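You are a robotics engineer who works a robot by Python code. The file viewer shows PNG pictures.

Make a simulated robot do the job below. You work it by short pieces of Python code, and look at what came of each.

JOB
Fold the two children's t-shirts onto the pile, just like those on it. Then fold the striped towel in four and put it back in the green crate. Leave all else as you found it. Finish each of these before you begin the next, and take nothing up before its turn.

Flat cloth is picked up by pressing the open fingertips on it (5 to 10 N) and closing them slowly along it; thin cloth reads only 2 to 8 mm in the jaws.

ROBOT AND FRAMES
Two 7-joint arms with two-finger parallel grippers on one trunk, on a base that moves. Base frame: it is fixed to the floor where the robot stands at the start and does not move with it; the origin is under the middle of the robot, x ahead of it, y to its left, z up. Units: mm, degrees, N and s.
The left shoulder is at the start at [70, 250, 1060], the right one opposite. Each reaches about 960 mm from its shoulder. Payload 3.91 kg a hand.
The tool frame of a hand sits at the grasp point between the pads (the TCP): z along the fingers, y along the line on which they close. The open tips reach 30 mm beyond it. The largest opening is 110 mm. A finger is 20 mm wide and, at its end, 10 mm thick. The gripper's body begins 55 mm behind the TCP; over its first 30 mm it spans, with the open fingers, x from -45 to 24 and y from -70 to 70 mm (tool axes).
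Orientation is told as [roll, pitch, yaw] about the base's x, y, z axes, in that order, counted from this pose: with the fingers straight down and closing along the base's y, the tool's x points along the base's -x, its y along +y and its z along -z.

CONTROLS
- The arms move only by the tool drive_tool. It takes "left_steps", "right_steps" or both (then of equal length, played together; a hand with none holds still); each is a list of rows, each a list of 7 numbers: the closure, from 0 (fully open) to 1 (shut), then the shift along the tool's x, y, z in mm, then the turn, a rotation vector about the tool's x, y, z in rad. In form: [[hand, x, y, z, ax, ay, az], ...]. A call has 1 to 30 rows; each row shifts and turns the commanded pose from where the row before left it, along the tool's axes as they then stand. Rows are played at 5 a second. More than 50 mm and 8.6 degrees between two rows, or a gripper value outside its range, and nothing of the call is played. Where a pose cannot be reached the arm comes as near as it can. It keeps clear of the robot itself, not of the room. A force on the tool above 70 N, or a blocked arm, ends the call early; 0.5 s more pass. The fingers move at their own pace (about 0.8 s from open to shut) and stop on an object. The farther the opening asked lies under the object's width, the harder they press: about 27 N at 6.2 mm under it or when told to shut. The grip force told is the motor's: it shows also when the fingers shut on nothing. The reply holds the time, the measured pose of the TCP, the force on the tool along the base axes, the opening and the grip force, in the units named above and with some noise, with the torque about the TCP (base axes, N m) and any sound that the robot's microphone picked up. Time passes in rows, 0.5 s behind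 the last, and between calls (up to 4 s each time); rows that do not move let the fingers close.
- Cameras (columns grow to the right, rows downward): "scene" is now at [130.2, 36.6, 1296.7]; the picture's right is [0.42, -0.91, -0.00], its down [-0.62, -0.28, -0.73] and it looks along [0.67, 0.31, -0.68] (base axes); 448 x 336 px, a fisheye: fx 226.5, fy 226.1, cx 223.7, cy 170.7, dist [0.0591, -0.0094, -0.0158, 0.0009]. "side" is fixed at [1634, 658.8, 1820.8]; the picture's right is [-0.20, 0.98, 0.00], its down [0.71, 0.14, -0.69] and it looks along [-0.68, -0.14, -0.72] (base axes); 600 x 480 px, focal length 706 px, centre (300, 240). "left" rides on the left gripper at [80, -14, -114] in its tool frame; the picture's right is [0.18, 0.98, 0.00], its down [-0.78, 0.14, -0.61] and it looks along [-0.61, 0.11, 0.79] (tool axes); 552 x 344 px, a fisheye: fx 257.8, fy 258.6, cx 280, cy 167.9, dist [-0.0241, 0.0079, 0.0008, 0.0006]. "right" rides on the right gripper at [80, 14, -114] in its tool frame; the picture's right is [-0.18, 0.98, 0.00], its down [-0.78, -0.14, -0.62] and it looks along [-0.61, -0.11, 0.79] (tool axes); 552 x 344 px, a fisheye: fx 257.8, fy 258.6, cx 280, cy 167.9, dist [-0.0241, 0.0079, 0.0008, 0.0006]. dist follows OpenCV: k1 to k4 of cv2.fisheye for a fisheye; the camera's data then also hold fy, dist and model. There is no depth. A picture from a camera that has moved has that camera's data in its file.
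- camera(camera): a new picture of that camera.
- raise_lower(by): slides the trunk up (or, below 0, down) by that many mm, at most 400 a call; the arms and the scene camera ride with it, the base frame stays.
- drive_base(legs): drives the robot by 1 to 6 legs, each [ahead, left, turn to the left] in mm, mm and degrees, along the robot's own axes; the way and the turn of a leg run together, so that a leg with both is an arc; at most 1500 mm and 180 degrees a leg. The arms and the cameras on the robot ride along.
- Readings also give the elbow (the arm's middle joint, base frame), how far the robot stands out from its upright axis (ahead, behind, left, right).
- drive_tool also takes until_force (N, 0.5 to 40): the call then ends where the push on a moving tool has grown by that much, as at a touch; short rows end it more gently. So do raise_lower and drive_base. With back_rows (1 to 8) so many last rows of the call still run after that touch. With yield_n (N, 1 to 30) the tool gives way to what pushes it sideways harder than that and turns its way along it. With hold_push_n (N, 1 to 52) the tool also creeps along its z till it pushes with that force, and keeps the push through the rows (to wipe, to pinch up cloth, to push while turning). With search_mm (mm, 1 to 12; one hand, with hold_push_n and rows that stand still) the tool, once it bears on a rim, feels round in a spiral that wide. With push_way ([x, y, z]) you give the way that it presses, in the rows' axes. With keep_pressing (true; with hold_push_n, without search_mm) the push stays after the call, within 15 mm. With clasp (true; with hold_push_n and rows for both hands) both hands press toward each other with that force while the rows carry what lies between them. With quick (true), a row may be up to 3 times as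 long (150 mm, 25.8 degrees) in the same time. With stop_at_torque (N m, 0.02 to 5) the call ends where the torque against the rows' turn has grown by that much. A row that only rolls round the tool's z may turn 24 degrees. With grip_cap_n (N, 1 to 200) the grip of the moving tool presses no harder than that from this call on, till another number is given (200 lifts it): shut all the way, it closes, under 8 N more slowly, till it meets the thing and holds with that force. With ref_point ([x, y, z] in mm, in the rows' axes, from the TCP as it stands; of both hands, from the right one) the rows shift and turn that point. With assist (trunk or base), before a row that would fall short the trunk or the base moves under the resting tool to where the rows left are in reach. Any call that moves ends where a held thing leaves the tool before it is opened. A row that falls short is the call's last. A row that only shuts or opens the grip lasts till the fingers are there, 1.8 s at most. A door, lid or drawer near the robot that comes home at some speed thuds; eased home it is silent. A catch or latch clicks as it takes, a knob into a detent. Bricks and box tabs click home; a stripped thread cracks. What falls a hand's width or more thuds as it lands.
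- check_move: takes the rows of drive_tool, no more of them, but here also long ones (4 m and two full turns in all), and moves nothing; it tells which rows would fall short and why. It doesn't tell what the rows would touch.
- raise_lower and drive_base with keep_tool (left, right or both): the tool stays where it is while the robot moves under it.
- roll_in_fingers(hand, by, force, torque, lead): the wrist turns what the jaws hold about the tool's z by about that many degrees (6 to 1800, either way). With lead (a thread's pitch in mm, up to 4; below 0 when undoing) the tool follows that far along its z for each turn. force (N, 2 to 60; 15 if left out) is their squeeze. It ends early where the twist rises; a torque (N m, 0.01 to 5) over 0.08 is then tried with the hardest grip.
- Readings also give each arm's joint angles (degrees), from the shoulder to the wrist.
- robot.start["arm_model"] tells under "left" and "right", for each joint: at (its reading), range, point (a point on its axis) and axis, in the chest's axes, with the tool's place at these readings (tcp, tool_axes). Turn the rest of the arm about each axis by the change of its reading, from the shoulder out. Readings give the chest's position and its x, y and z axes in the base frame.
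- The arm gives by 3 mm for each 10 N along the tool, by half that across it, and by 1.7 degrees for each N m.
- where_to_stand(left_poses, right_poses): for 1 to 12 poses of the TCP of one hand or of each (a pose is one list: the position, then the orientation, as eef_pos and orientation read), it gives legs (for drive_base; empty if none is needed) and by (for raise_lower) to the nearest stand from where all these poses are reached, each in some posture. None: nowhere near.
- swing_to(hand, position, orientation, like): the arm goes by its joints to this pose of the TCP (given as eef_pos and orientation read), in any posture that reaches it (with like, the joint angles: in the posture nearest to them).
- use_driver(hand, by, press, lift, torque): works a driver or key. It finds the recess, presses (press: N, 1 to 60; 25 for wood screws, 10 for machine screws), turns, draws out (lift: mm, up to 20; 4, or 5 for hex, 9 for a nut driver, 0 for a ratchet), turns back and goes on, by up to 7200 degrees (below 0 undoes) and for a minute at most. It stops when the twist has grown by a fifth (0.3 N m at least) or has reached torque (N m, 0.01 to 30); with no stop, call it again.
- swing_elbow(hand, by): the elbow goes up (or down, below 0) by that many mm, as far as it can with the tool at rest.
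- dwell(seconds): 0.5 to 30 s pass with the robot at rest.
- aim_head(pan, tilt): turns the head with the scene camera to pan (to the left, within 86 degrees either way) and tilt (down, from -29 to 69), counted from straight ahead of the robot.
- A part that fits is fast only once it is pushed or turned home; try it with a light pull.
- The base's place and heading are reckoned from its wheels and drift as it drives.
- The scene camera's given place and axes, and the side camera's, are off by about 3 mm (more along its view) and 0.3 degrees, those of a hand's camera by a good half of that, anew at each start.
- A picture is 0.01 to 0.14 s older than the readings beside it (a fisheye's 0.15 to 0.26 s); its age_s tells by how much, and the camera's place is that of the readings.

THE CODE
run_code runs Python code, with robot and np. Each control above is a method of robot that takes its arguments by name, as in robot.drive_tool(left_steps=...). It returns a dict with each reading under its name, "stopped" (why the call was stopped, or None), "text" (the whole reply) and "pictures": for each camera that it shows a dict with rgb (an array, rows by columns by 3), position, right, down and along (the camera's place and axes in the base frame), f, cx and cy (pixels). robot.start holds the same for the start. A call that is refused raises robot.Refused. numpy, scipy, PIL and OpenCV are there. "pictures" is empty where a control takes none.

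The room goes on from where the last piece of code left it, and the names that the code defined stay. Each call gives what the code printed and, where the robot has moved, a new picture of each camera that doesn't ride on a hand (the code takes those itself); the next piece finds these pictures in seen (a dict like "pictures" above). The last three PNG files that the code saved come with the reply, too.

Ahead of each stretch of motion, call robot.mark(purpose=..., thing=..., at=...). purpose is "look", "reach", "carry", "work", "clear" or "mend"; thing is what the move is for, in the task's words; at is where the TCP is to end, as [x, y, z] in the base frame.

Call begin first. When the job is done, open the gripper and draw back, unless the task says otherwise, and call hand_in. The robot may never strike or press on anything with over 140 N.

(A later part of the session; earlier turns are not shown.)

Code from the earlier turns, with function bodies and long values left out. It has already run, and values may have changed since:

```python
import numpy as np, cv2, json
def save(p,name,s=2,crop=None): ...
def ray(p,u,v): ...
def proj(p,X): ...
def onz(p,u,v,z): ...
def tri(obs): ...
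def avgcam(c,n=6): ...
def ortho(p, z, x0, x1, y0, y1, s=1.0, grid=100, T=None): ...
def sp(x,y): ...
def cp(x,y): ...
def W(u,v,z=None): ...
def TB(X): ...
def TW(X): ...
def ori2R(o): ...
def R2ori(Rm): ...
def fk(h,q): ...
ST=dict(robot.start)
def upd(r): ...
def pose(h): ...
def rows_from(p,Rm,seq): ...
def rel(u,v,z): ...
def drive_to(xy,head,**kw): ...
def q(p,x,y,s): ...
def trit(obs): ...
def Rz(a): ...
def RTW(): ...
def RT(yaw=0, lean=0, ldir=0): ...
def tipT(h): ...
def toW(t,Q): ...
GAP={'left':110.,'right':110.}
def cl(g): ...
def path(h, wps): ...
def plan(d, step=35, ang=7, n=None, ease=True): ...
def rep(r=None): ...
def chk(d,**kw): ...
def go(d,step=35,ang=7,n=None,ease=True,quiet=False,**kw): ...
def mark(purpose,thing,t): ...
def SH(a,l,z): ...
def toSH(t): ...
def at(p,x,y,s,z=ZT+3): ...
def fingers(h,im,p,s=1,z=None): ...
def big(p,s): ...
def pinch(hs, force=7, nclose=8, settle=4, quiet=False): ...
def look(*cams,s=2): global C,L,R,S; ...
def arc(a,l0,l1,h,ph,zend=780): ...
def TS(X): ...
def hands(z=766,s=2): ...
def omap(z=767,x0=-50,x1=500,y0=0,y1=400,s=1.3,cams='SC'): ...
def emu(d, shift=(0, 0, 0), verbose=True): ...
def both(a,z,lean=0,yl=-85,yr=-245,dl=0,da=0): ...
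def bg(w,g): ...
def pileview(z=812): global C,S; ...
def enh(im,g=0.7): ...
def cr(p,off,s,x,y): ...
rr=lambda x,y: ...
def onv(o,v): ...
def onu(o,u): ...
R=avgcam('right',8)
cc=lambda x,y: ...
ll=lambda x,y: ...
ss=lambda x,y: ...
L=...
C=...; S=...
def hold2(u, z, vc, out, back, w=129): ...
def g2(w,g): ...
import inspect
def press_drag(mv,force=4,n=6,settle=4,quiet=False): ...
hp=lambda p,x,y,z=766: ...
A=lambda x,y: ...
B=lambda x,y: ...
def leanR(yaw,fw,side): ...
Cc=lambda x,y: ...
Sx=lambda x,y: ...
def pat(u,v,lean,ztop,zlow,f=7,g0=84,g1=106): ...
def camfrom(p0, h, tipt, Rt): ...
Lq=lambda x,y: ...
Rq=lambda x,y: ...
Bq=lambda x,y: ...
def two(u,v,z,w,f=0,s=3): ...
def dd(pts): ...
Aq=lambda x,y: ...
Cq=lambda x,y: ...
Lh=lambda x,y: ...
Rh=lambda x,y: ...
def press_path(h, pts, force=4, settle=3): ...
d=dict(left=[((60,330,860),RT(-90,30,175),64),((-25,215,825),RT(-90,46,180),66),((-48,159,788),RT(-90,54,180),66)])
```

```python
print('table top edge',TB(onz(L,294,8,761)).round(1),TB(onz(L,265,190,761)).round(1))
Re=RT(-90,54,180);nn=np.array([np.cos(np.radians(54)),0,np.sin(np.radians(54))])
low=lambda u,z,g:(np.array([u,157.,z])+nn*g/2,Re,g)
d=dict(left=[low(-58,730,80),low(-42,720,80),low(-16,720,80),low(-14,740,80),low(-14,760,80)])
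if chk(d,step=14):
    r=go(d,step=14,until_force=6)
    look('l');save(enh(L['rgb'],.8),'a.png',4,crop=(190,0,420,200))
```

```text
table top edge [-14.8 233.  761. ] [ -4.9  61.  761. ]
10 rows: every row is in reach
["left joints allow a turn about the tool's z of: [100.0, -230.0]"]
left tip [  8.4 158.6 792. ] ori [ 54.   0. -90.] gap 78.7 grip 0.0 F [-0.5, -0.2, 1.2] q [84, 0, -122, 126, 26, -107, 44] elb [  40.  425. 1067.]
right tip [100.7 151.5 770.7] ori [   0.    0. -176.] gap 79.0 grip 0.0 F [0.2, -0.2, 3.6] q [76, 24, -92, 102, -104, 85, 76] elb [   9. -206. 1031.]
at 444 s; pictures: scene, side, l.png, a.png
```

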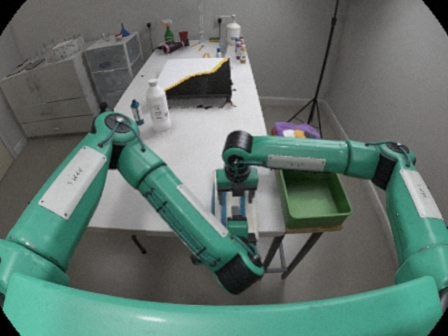

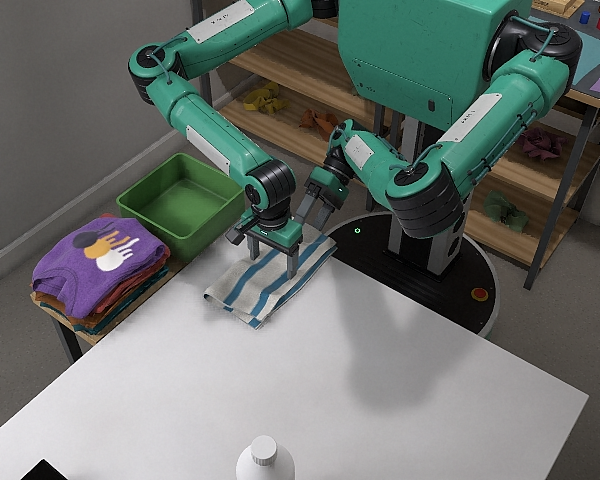

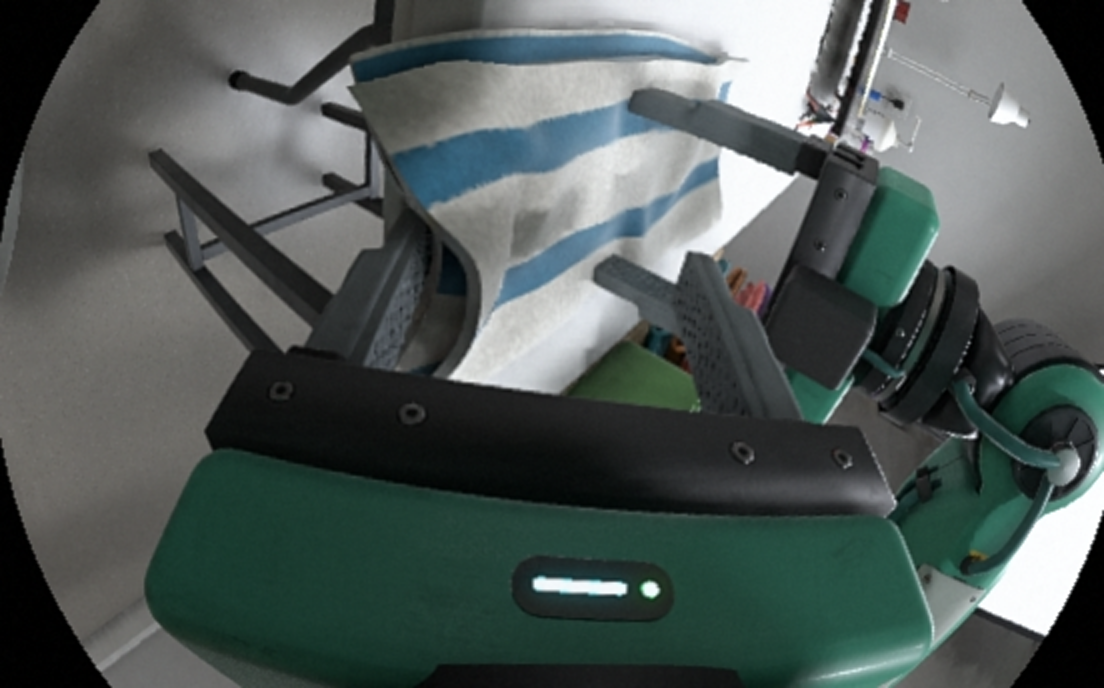

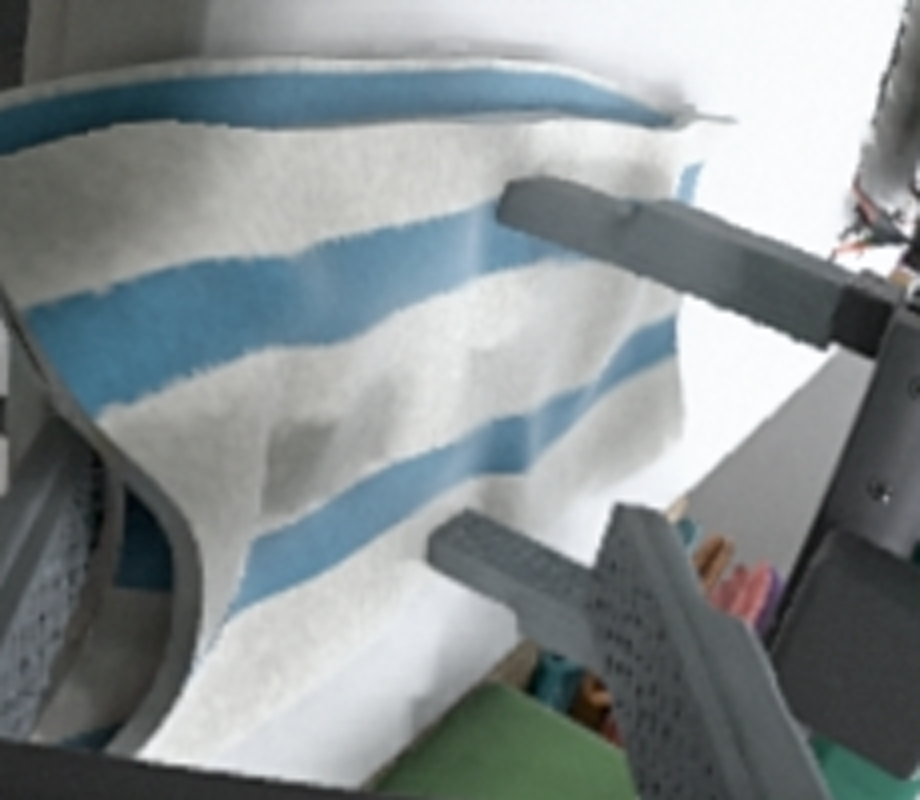

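```python
go(dict(left=[low(-14,762,40),low(-13,764,8)]),step=8,ease=False,quiet=True)
r=upd(robot.drive_tool(left_steps=[[1,0,0,0,0,0,0]]*2));GAP['left']=0
print('gap',ST['left_finger_gap'],tipT('left')[0].round(1))
if ST['left_finger_gap']>2:
    mark('work','striped towel: smooth the top layer',(235,150,774))
    go(dict(right=[((106,152,773.5),RT(-178,0,180),79),((170,152,773),RT(-180,0,180),79),((228,153,773),RT(-180,0,180),79),((238,150,800),RT(-180,0,180),79),((205,60,880),RT(-180,4,180),79),((165,-10,900),RT(-180,6,180),79)]),step=26,quiet=True)
    mark('work','striped towel: second fold',(203,156,792))
    P=[(-4,804,-44),(30,846,-26),(90,864,-4),(148,851,16),(182,824,28),(200,795,35)]
    d=dict(left=[((u,157,z),leanR(-90,f,3*(f+54)/89),0) for u,z,f in P])
    if chk(d,step=20,ang=6): go(d,step=20,ang=6)
look('c','s','l','r')
omap(z=775,x0=-30,x1=330,y0=20,y1=300,s=2.6,cams='SC')
save(R,'r.png',2);save(L,'l.png',2)
```

```text
gap 5.3 [-10.5 156.4 767.6]
20 rows: every row is in reach
["left joints allow a turn about the tool's z of: [120.0, -220.0]"]
left tip [200.1 157.3 796.1] ori [-35.  -3. -89.] gap 5.3 grip 23.9 F [-0.1, 0.6, -0.6] q [78, -3, -89, 38, 107, -106, -47] elb [  33.  395. 1037.]
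right tip [165.7  -9.1 898.2] ori [ -0.   6. 180.] gap 79.0 grip 0.1 F [-0.2, -0.6, 0.3] q [86, 44, -85, 106, -97, 90, 62] elb [ -52. -326. 1102.]
at 456 s; pictures: scene, side, o.png, r.png, l.png
```

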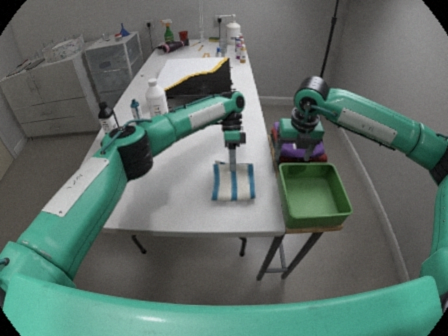

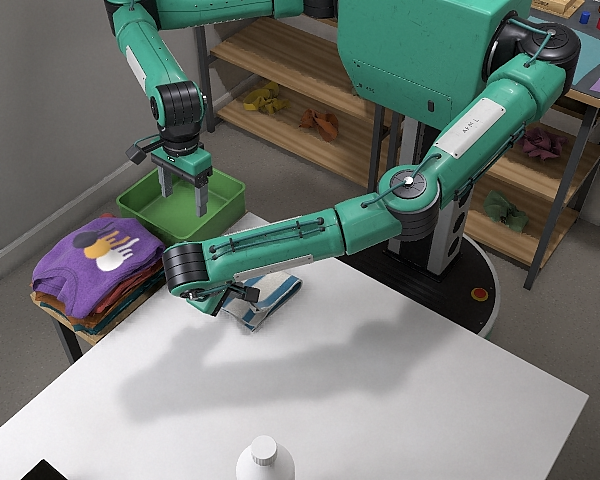

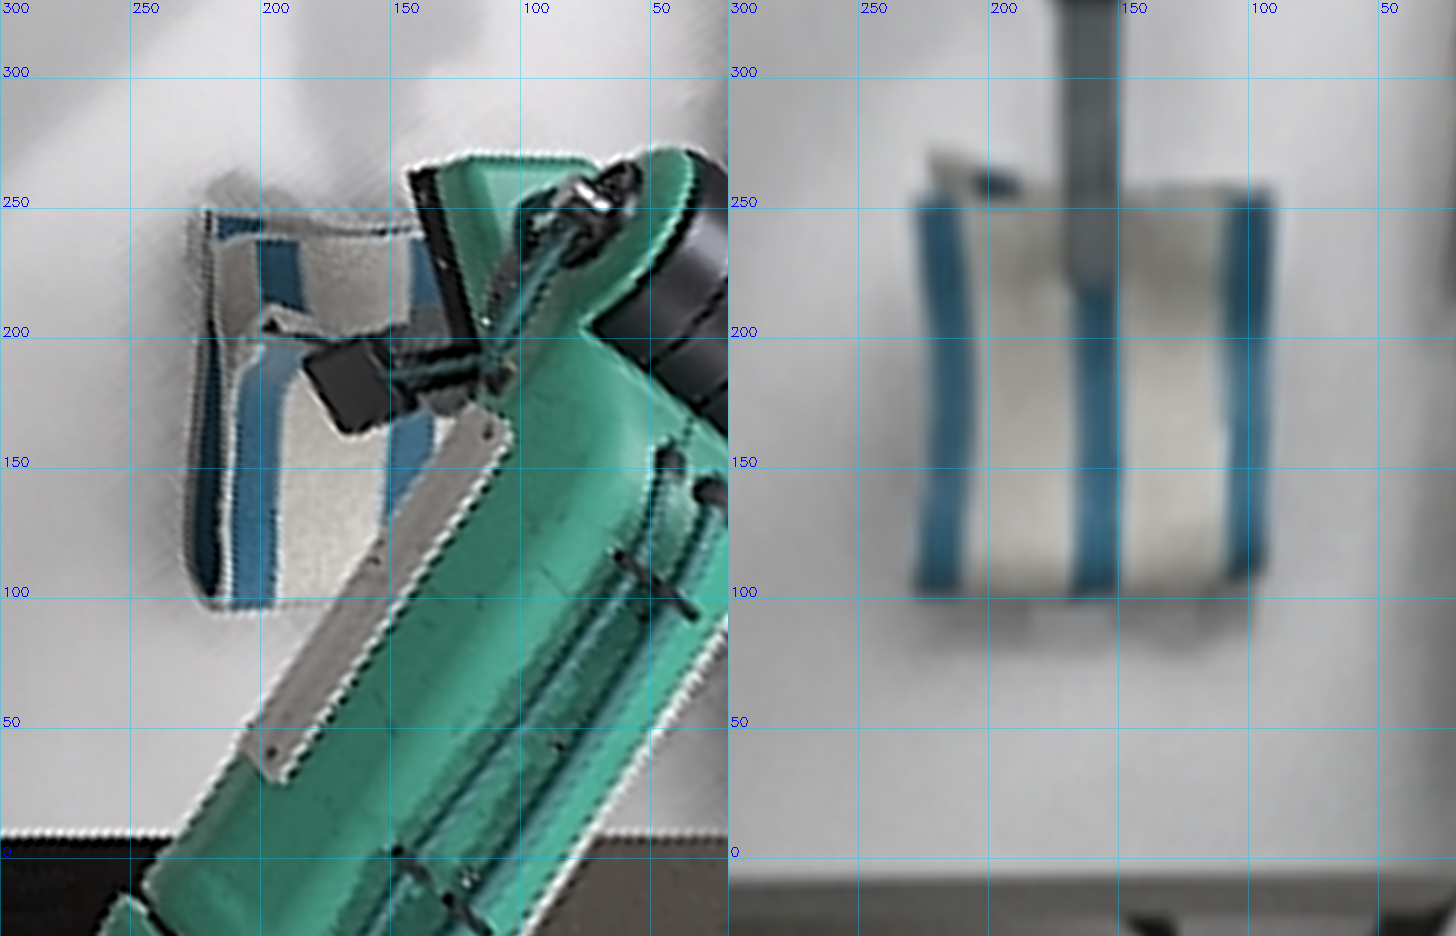

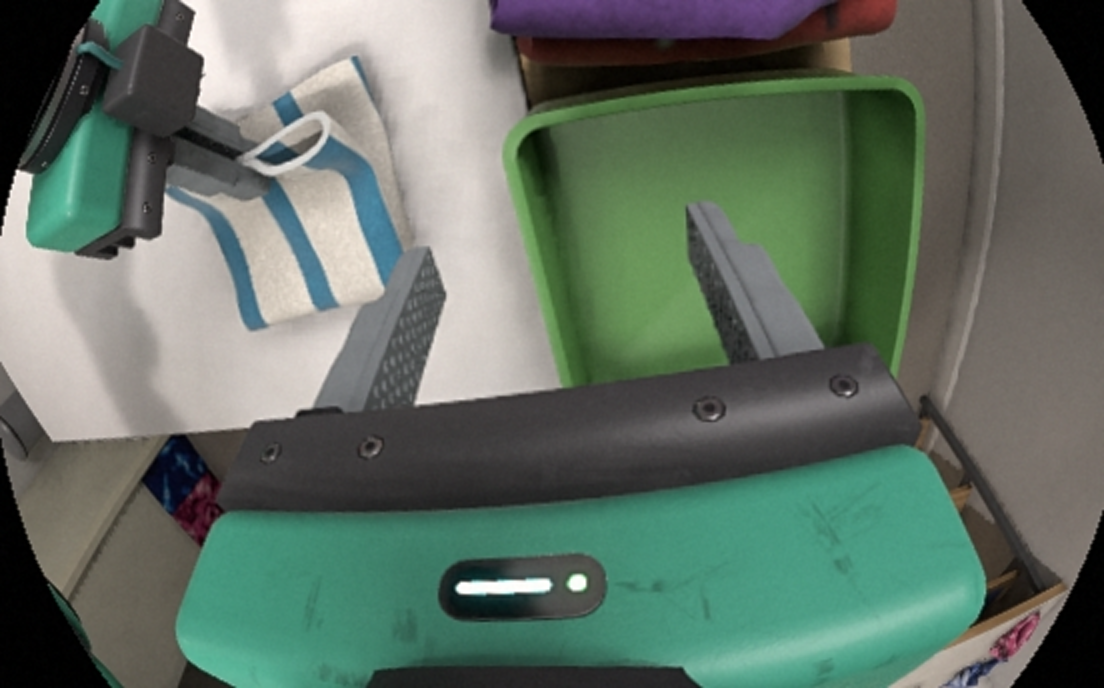

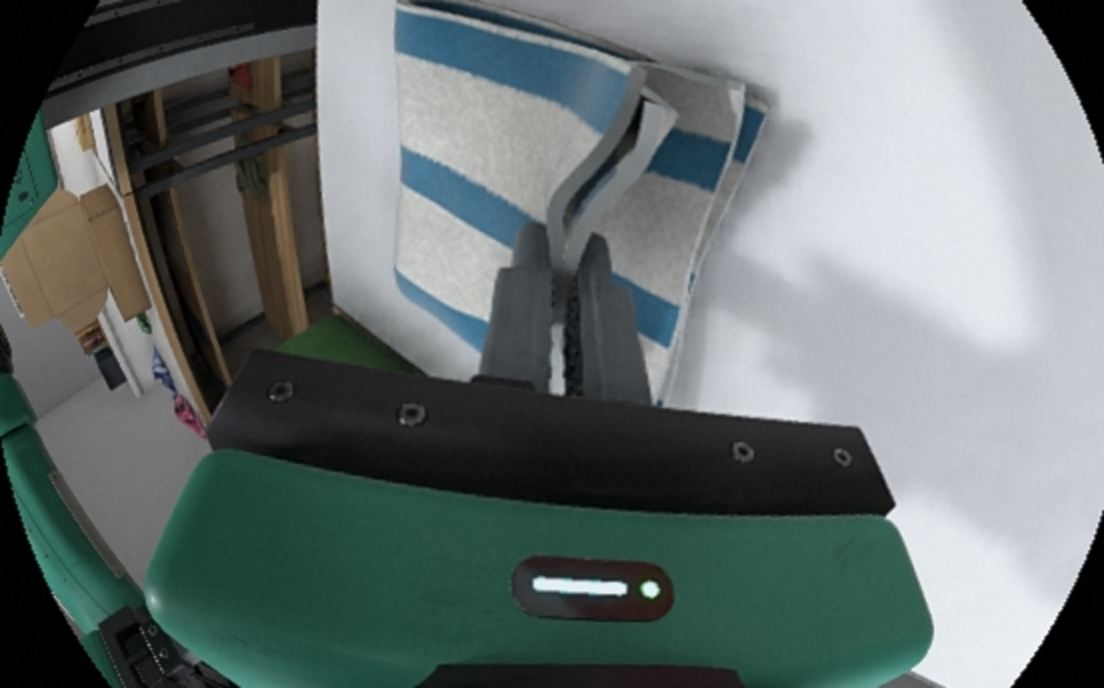

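```python
mark('clear','striped towel: second fold',(255,200,850))
P=[(202,157,793,35,0),(206,157,795,33,22),(226,157,792,22,28),(252,157,787,10,28),(264,158,795,4,30),(240,215,850,-6,45),(170,340,865,-20,60)]
d=dict(left=[((u,v,z),leanR(-90,f,3),g) for u,v,z,f,g in P])
if chk(d,step=22,ang=6): go(d,step=22,ang=6,quiet=True)
mark('reach','striped towel: folded packet',(168,155,800))
go(dict(right=[((168,90,875),RT(-180,3,180),79),((168,155,820),RT(-180,0,180),79)]))
look('c','s','l','r')
omap(z=775,x0=-30,x1=330,y0=20,y1=300,s=2.6,cams='SC')
save(R,'r.png',2);save(enh(S['rgb'],1.1),'a.png',7,crop=(190,235,330,345))
```

```text
19 rows: every row is in reach
["right joints allow a turn about the tool's z of: [100.0, -240.0]"]
left tip [170.5 339.7 865.4] ori [ 20.  -3. -91.] gap 59.7 grip 0.1 F [-0.1, 0.0, 0.3] q [92, 42, -99, 113, 69, -73, -15] elb [ -48.  691. 1126.]
right tip [167.4 154.  819.7] ori [   0.    0. -180.] gap 79.0 grip 0.1 F [-0.2, -0.1, 0.4] q [80, 21, -88, 92, -100, 88, 70] elb [  22. -188. 1056.]
at 464 s; pictures: scene, side, o.png, r.png, a.png
```

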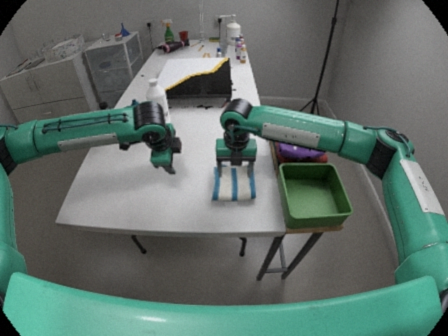

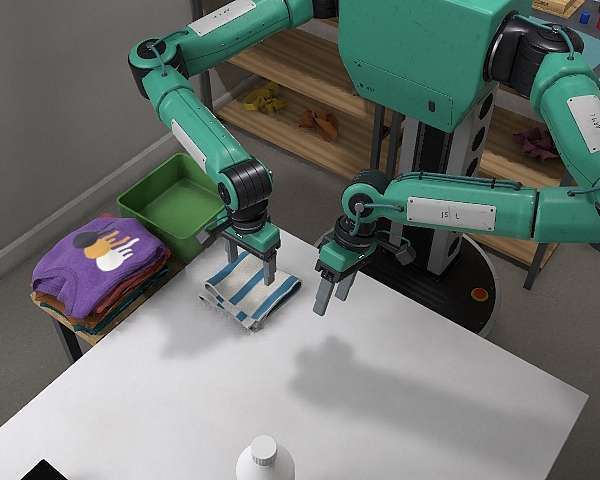

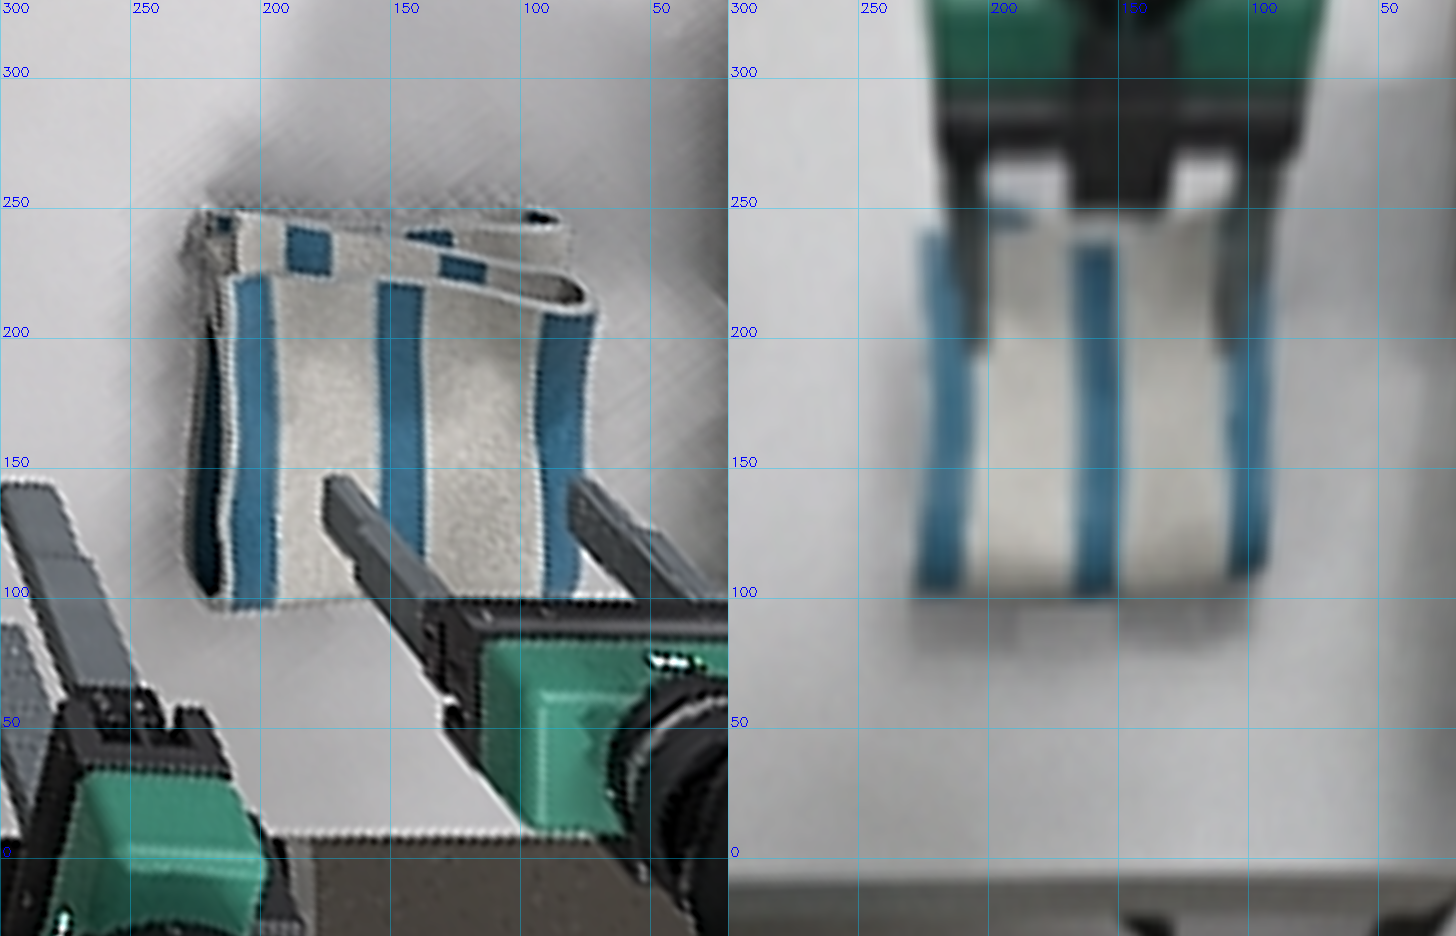

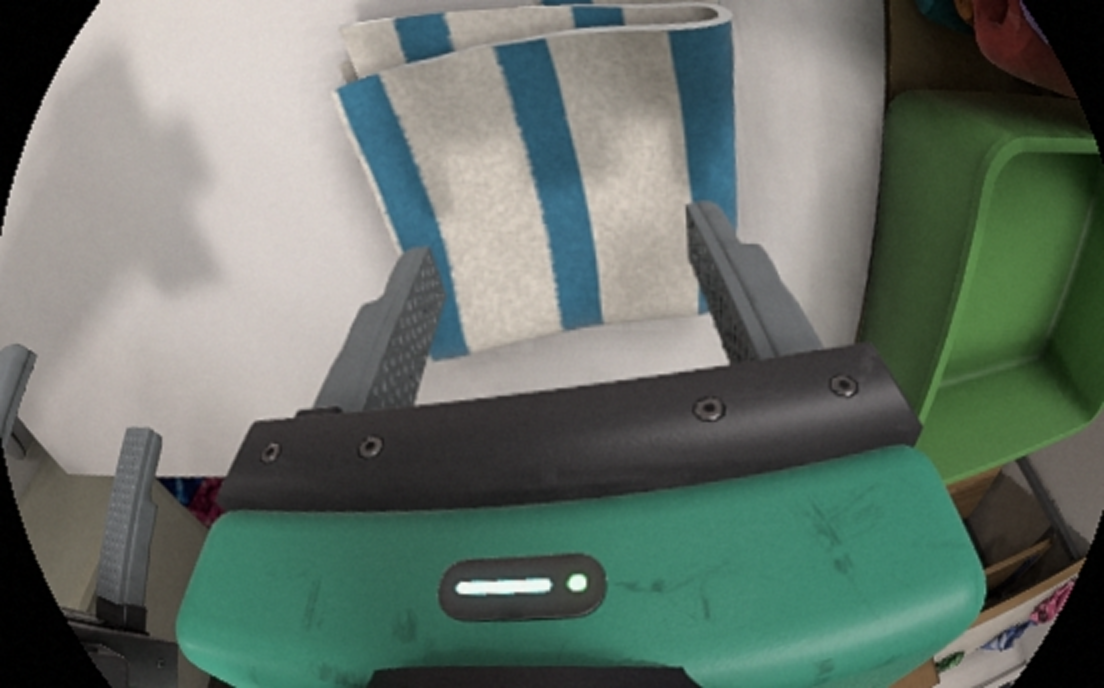

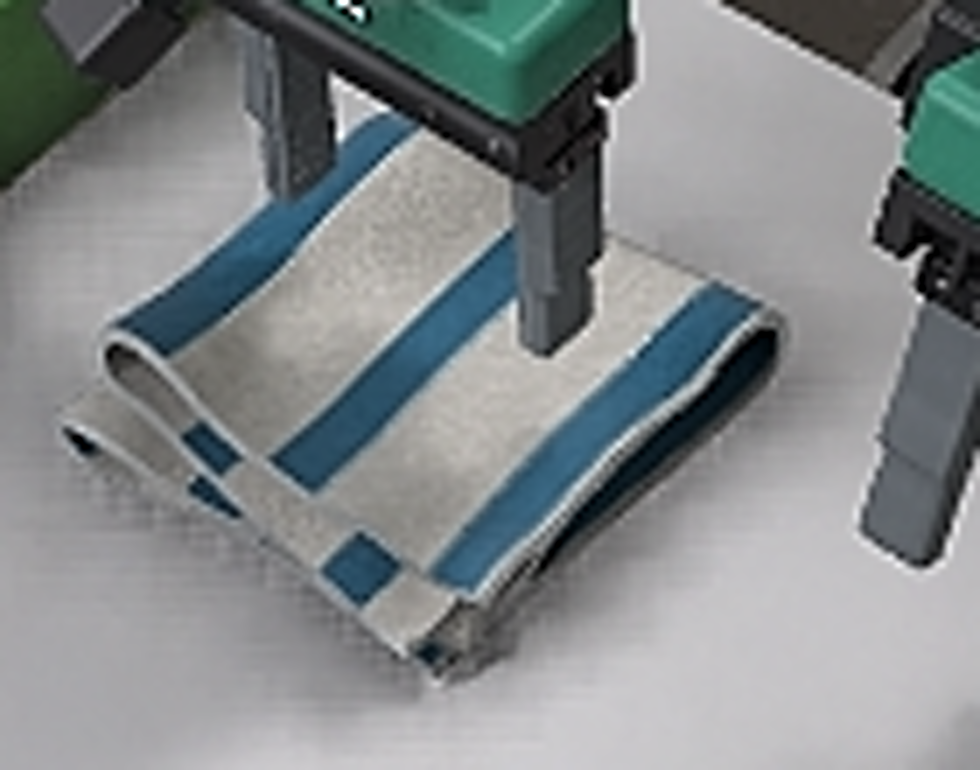

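```python
mark('work','striped towel: slide the packet to the table edge',(72,156,776))
go(dict(right=[((198,156,806),RT(-180,0,180),88),((207,156,783),RT(-180,0,180),90)]),quiet=True)
N=8;s=np.arange(1,N+1)/N;s=s-0.5*np.sin(2*np.pi*s)/(2*np.pi)
press_path('right',[(207-138*x,156,-180-2*x) for x in s],4,settle=4)
mark('reach','striped towel: folded edge',(-52,157,780))
d=dict(left=[((90,320,862),RT(-90,28,176),62),((-20,225,828),RT(-90,45,180),66),((-52,158,780),RT(-90,54,180),70)],
       right=[((70,156,812),RT(-182,0,180),90),((130,70,885),RT(-182,2,180),85),((215,35,905),RT(-182,4,180),80)])
if chk(d): go(d)
look('c','s','l','r')
omap(z=775,x0=-80,x1=280,y0=20,y1=300,s=2.6,cams='SC')
save(L,'l.png',2);save(enh(S['rgb'],1.1),'a.png',7,crop=(230,190,370,310))
```

```text
["right joints allow a turn about the tool's z of: [90.0, -260.0]"]
left tip [170.5 339.6 865.4] ori [ 20.  -3. -91.] gap 59.7 grip 0.1 F [0.1, -0.1, 0.4] q [92, 42, -99, 113, 69, -73, -15] elb [ -48.  691. 1125.]
right tip [ 68.7 157.9 778.2] ori [ -0.   0. 178.] gap 90.1 grip 0.1 F [1.3, -1.5, 4.1] q [75, 24, -91, 108, -106, 87, 86] elb [   6. -209. 1023.]
12 rows: every row is in reach
["left joints allow a turn about the tool's z of: [240.0, -120.0]", "right joints allow a turn about the tool's z of: [110.0, -230.0]"]
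left tip [-52.6 157.9 779.4] ori [ 54.   0. -90.] gap 68.8 grip 0.1 F [-0.5, -0.3, 1.0] q [78, -5, -124, 129, 26, -116, 49] elb [  30.  388. 1030.]
right tip [215.5  34.8 904. ] ori [  0.   4. 178.] gap 80.2 grip 0.1 F [-0.2, -0.3, 0.3] q [86, 34, -83, 93, -97, 93, 61] elb [ -11. -269. 1098.]
at 472 s; pictures: scene, side, o.png, l.png, a.png
```

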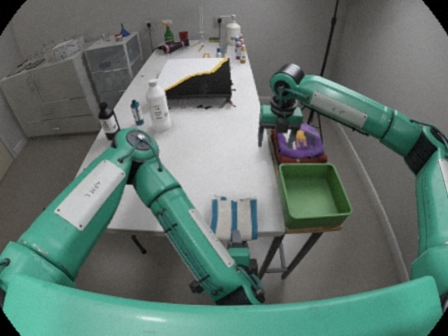

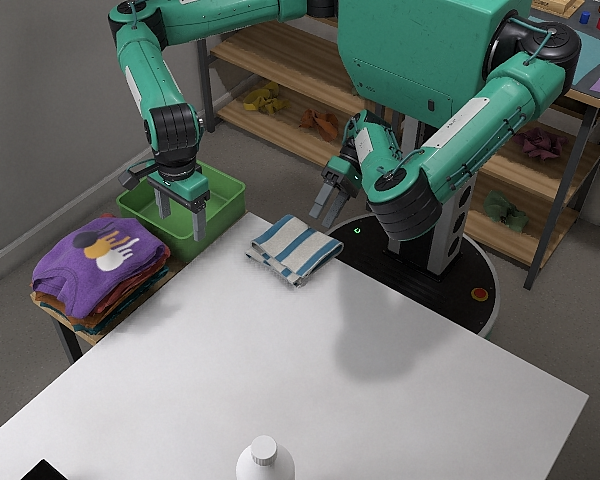

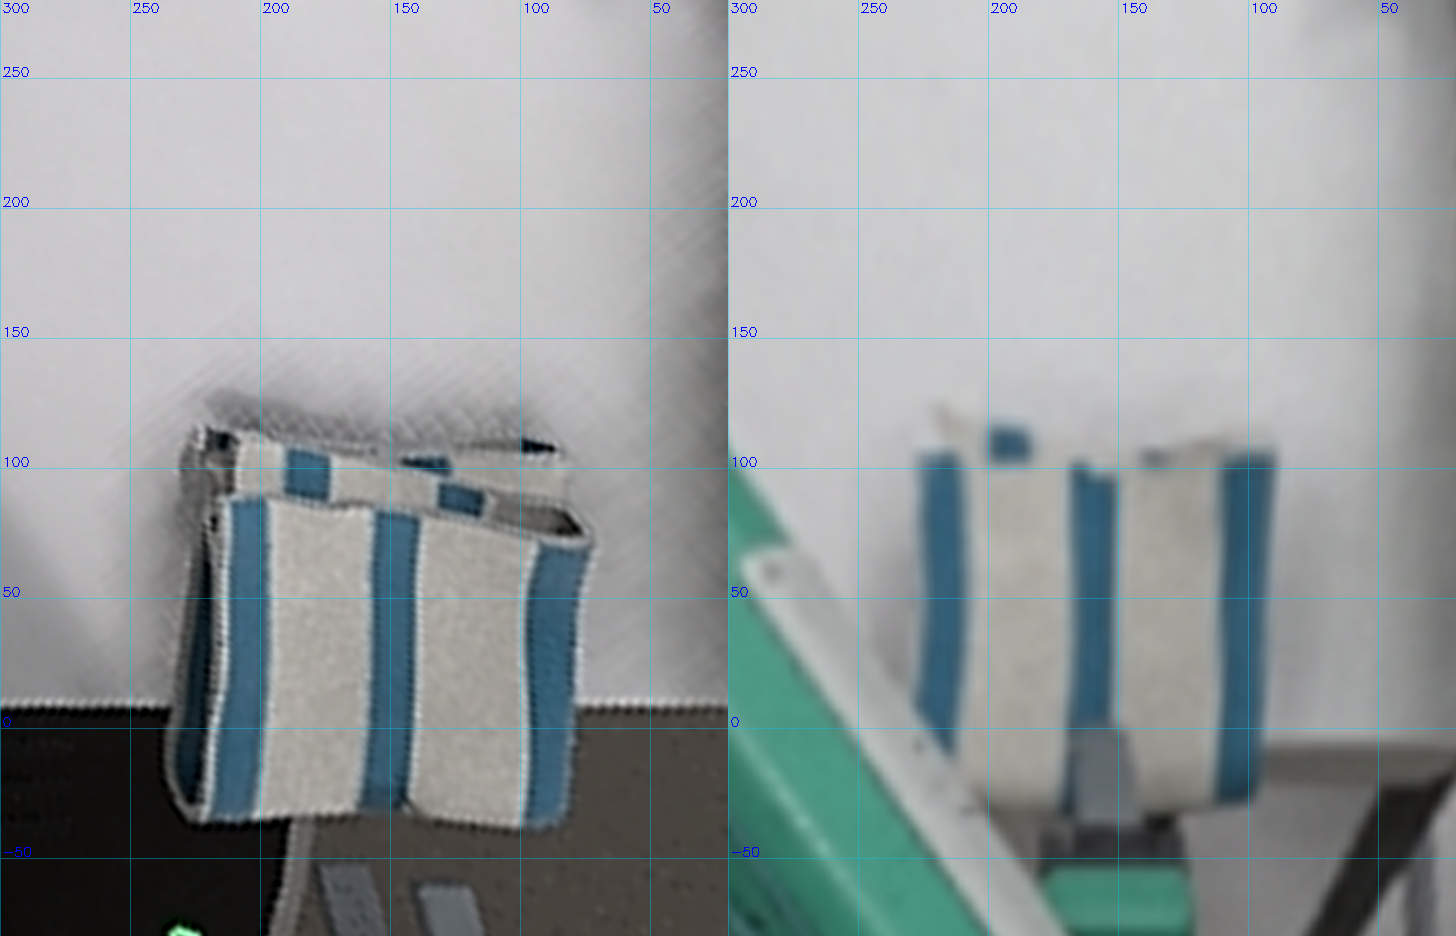

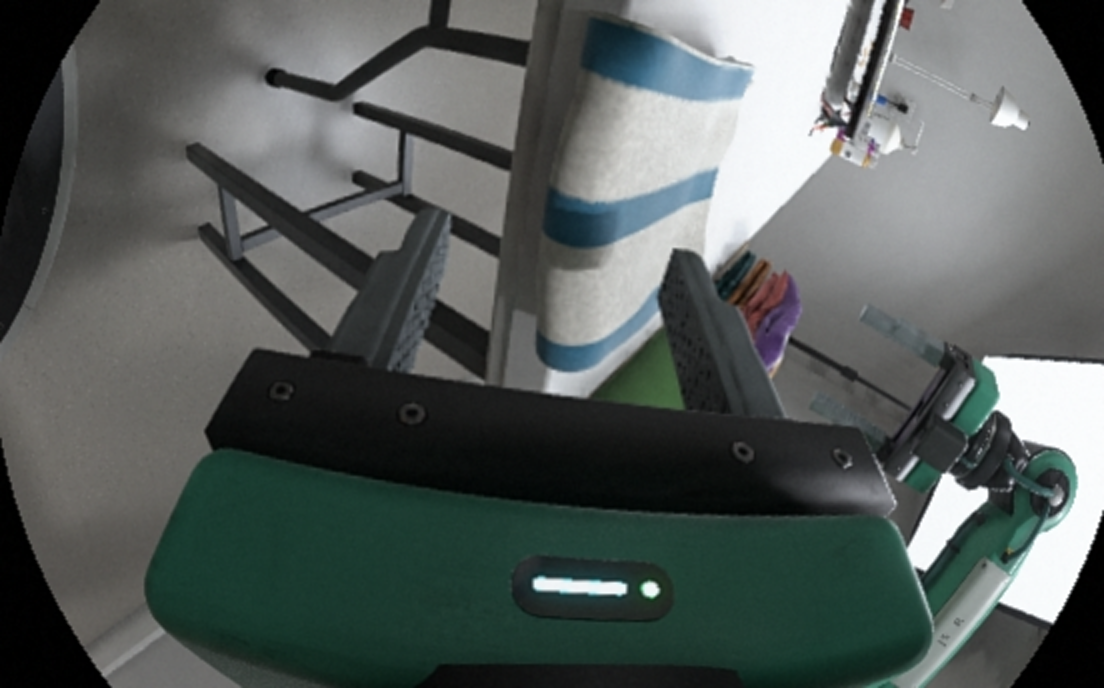

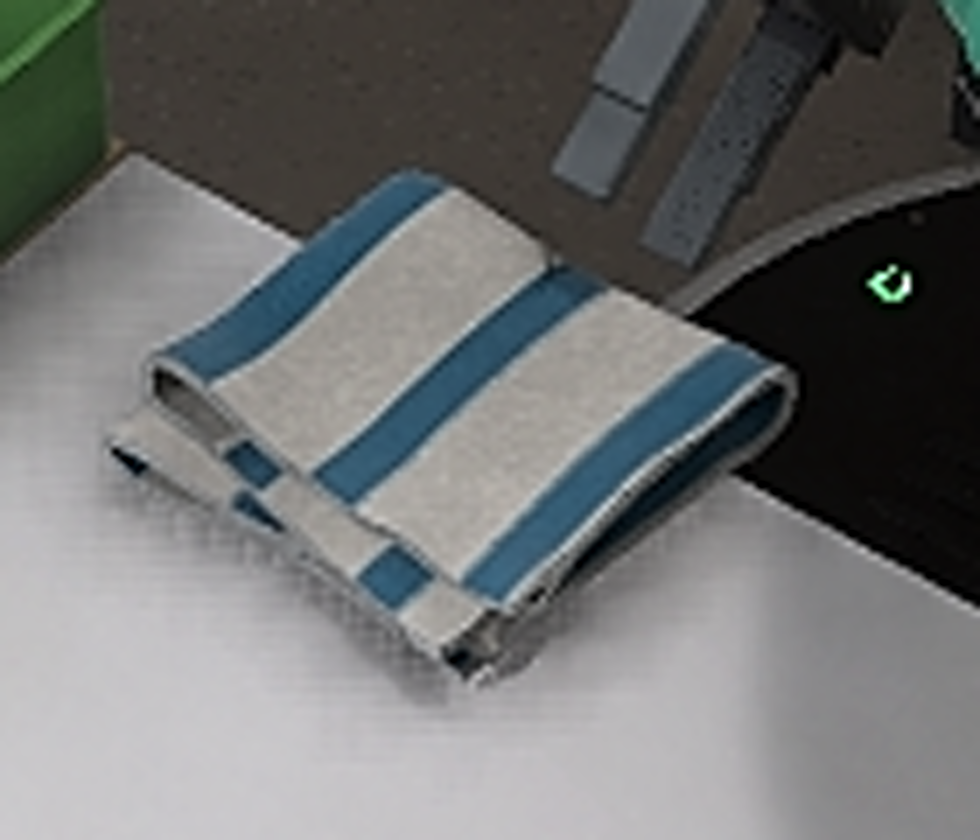

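```python
low=lambda u,z,g:(np.array([u,158.,z])+nn*g/2,Re,g)
r=go(dict(left=[low(-42,741,70),low(-15,744,70),low(-13,759,66)]),step=14,until_force=6,quiet=True);print(r['stopped'])
go(dict(left=[low(-13,763,38),low(-13,767,12)]),step=8,ease=False,quiet=True)
r=upd(robot.drive_tool(left_steps=[[1,0,0,0,0,0,0]]*2));GAP['left']=0;rep(r)
print('wall',[TB(onz(S,x,y,0)).round() for x,y in [(205,132),(70,235),(20,275)]])
car=dict(left=[((-2,158,812),RT(-90,46,180),0),((28,150,875),RT(-90,37,180),0),((70,95,950),RT(-90,31,180),0),((115,-10,978),RT(-90,30,180),0),((138,-90,968),RT(-90,30,180),0)],
         right=[((222,10,925),RT(-182,4,180),80),((235,-70,970),RT(-182,6,180),80),((225,-190,1005),RT(-182,8,180),80),((190,-290,1010),RT(-182,10,180),80),((165,-330,1010),RT(-182,10,180),80)])
ok=chk(car,step=28)
look('l');save(L,'l.png',2)
```

```text
None
["left joints allow a turn about the tool's z of: [90.0, -220.0]"]
left tip [ -9.3 157.8 772.4] ori [ 54.   0. -90.] gap 9.9 grip 26.5 F [-0.1, -0.7, 2.6] q [81, -1, -125, 125, 24, -108, 46] elb [  36.  413. 1048.]
right tip [215.6  34.8 903.9] ori [  0.   4. 178.] gap 80.2 grip 0.0 F [-0.1, -0.3, 0.3] q [86, 34, -83, 93, -97, 93, 61] elb [ -11. -269. 1098.]
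wall [array([-849., -992.,    0.]), array([-108., -974.,    0.]), array([ 122., -961.,    0.])]
20 rows: every row is in reach
at 477 s; pictures: scene, side, l.png
```

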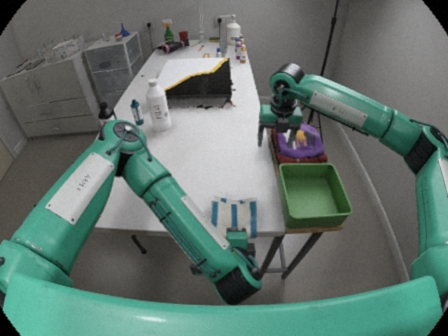

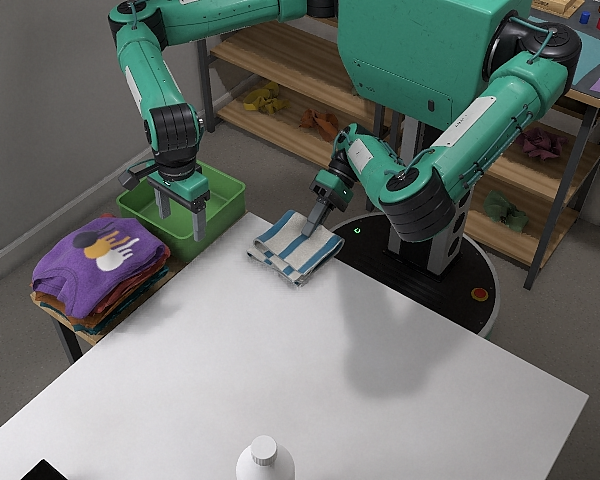

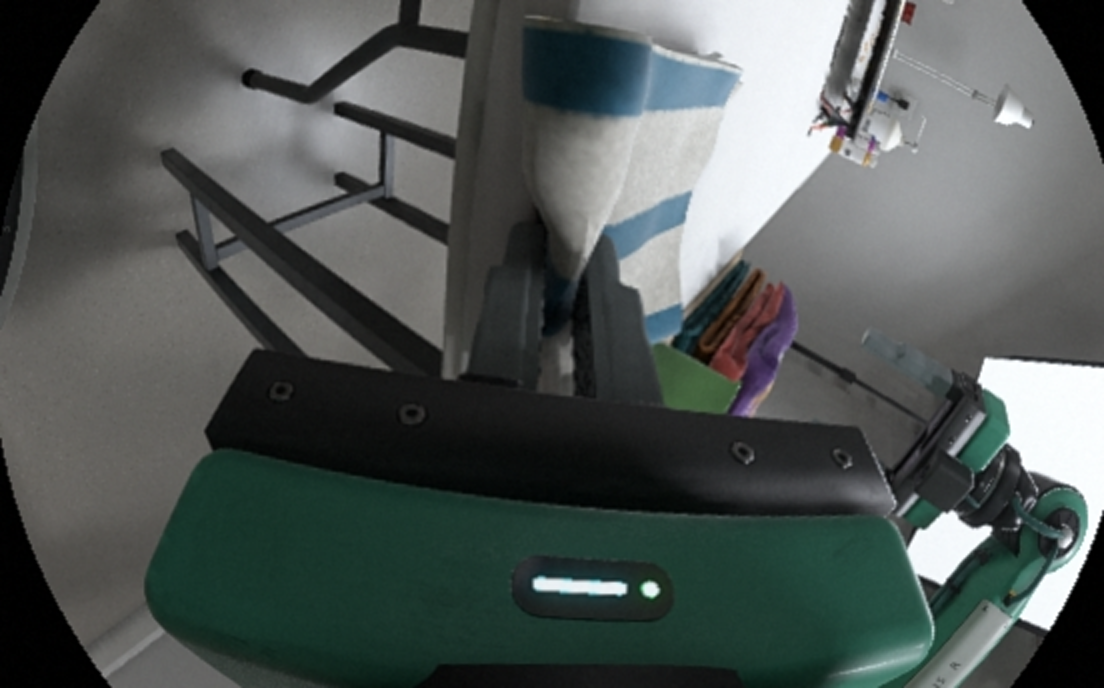

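```python
mark('carry','striped towel to the green crate',(138,-90,968))
go(car,step=28)
look('c','s','l','r')
save(enh(L['rgb'],.9),'l.png',2);save(enh(S['rgb'],.9),'a.png',5,crop=(70,70,275,275));save(enh(C['rgb'],.8),'c.png',7,crop=(252,105,392,240))
```

```text
["left joints allow a turn about the tool's z of: [170.0, -180.0]", "right joints allow a turn about the tool's z of: [150.0, -190.0]"]
left tip [139.1 -90.2 967.8] ori [ 30.   0. -90.] gap 9.9 grip 26.1 F [-0.4, 0.1, 0.2] q [98, -20, -91, 71, 68, -89, 1] elb [   9.  283. 1167.]
right tip [ 165.9 -331.1 1007.9] ori [ -0.  10. 178.] gap 80.2 grip 0.0 F [0.0, -0.2, 0.3] q [92, 73, -76, 94, -92, 96, 22] elb [-215. -439. 1128.]
at 482 s; pictures: scene, side, l.png, a.png, c.png
```

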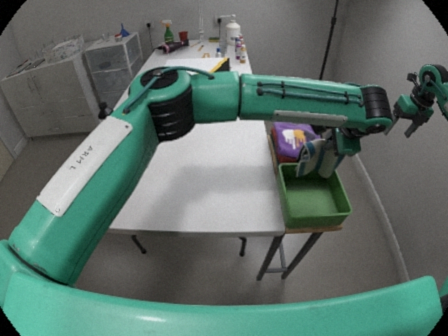

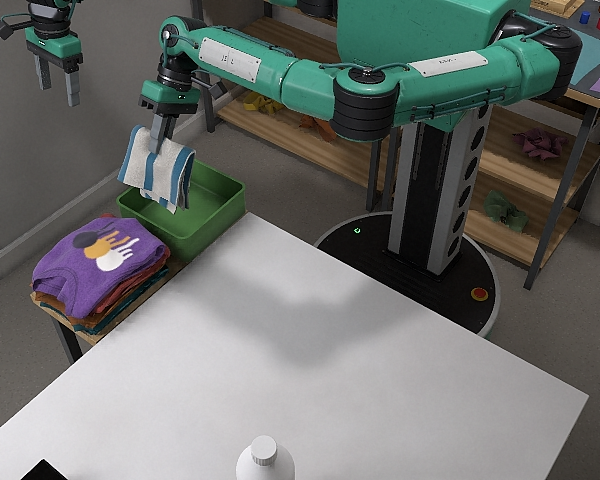

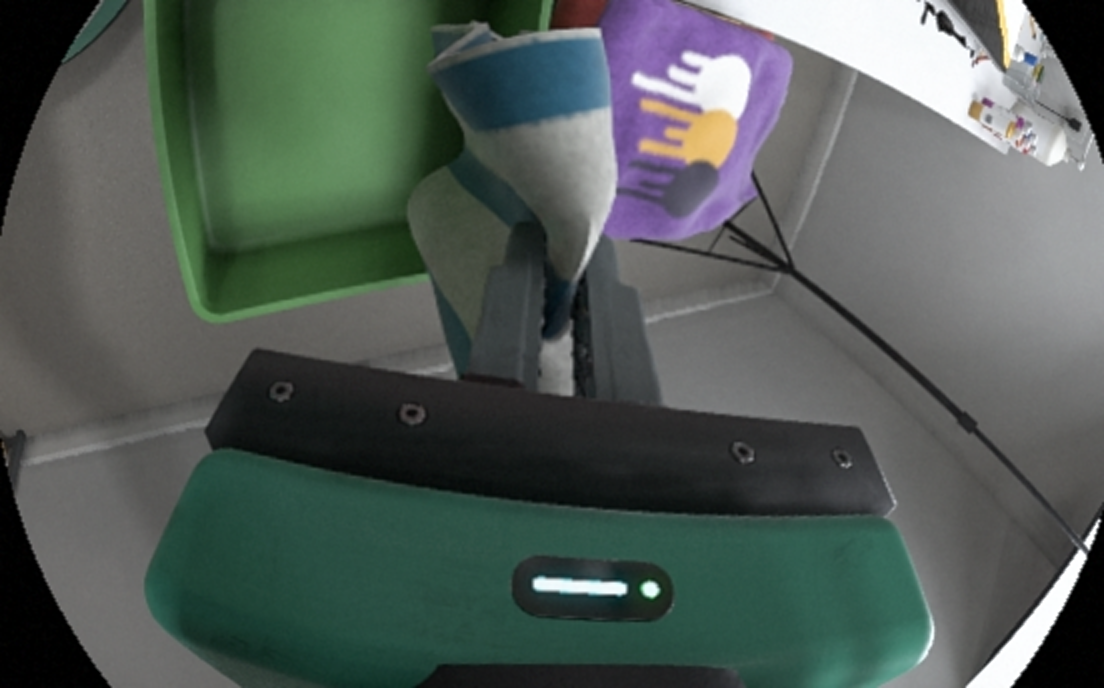

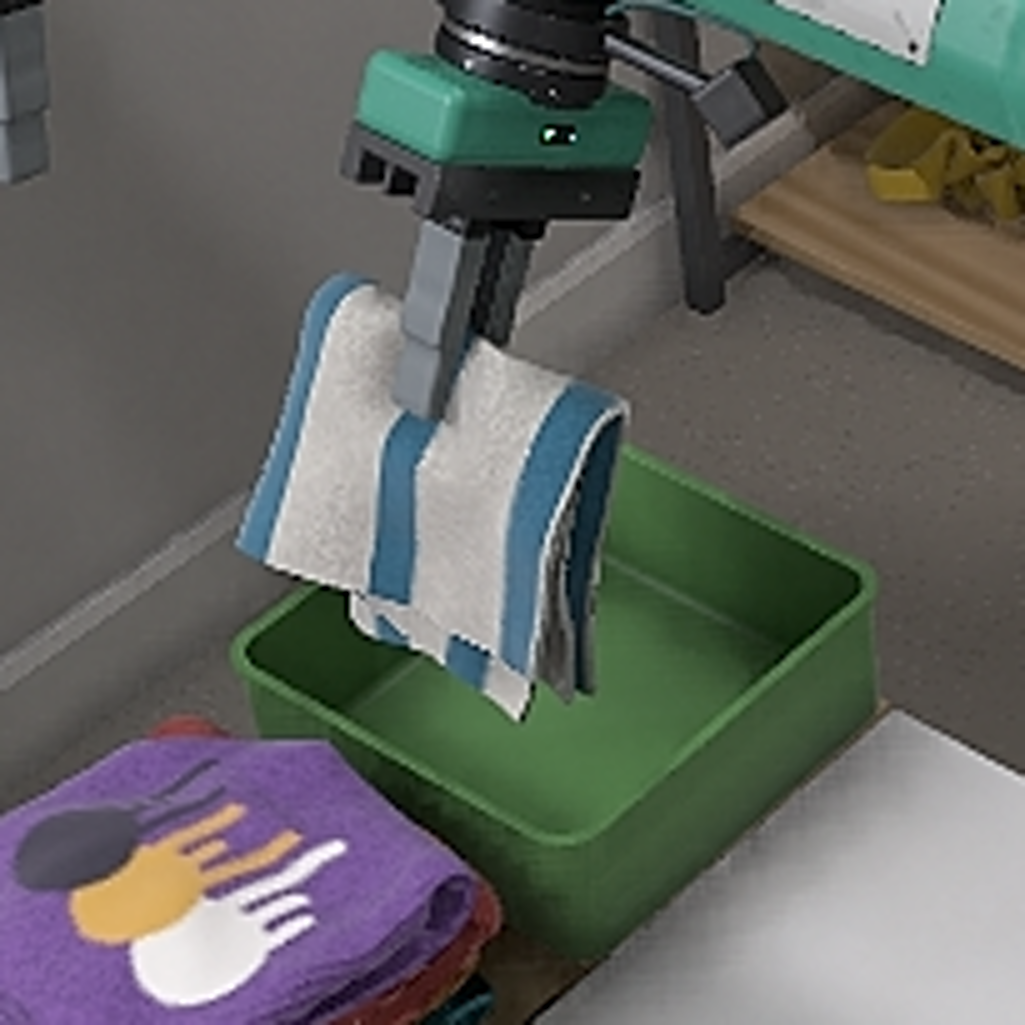

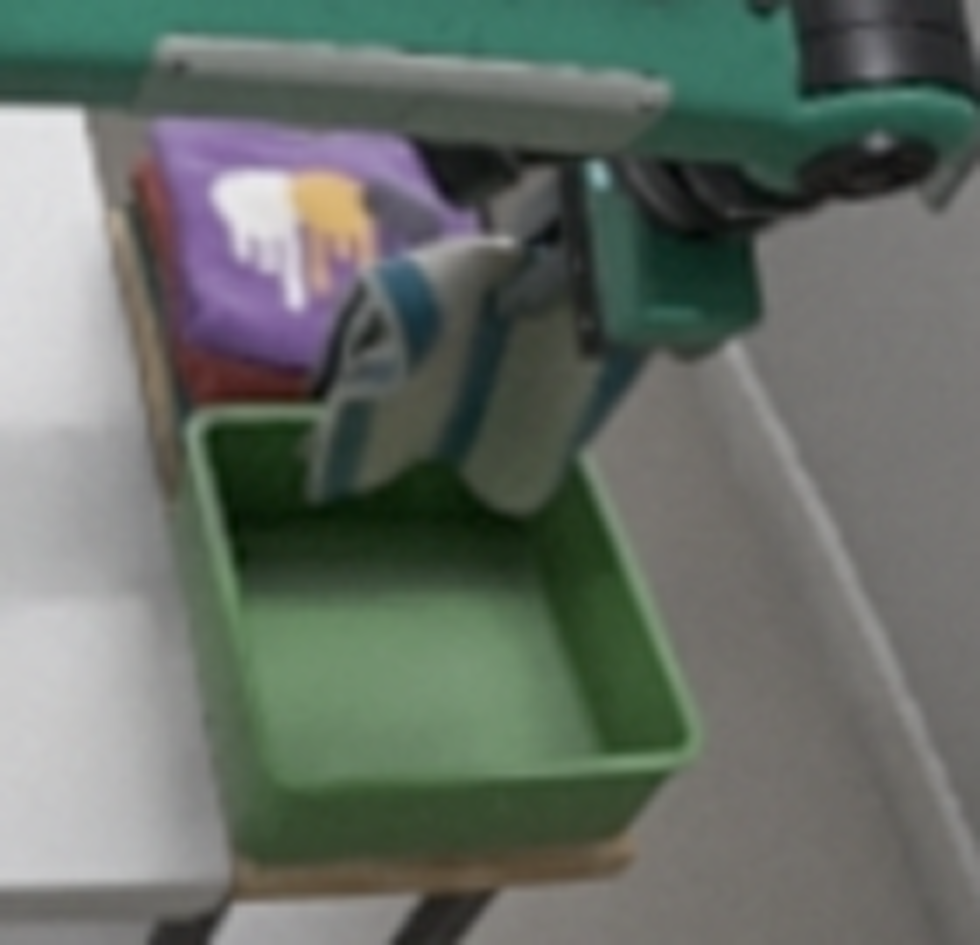

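```python
Aq=lambda x,y:cr(S,(70,70),5,x,y);Cq=lambda x,y:cr(C,(252,105),7,x,y)
print('back BL',trit([Aq(592,692),Cq(312,500),q(L,433,28,2)]))
print('flute',trit([Aq(368,632),Cq(525,512),q(L,410,205,2)]))
print('front BL',trit([Aq(530,668),q(L,600,30,2)]),trit([Aq(520,718),Cq(305,450)]))
print('top left',trit([Aq(622,405),Cq(372,275)]))
for z in (860,875,890): print('front BR',z,TB(onz(*Aq(238,545),z)).round())
print('rim',[TB(onz(*q(L,x,y,2),836)).round() for x,y in [(158,60),(192,280),(300,298),(540,15)]])
```

```text
back BL (array([131.6, -31. , 851.3]), [[2.2, 0.7], [1.5, 0.3], [4.2, -0.3]])
flute (array([ 141.9, -142. ,  826.7]), [[5.5, 1.9], [1.2, 1.0], [8.8, 5.6]])
front BL (array([177.1, -19.4, 907.8]), [[-0.7, -0.3], [-0.7, -1.5]]) (array([163.9, -36.2, 854.4]), [[3.2, 2.4], [2.2, -1.3]])
top left (array([115.1, -12.9, 995.1]), [[0.8, 0.8], [0.7, -0.4]])
front BR 860 [ 162. -206.  860.]
front BR 875 [ 172. -191.  875.]
front BR 890 [ 182. -176.  890.]
rim [array([  1., -38., 836.]), array([   3., -153.,  836.]), array([  63., -178.,  836.]), array([189., -22., 836.])]
at 482 s; pictures: none, as the robot has not moved
```

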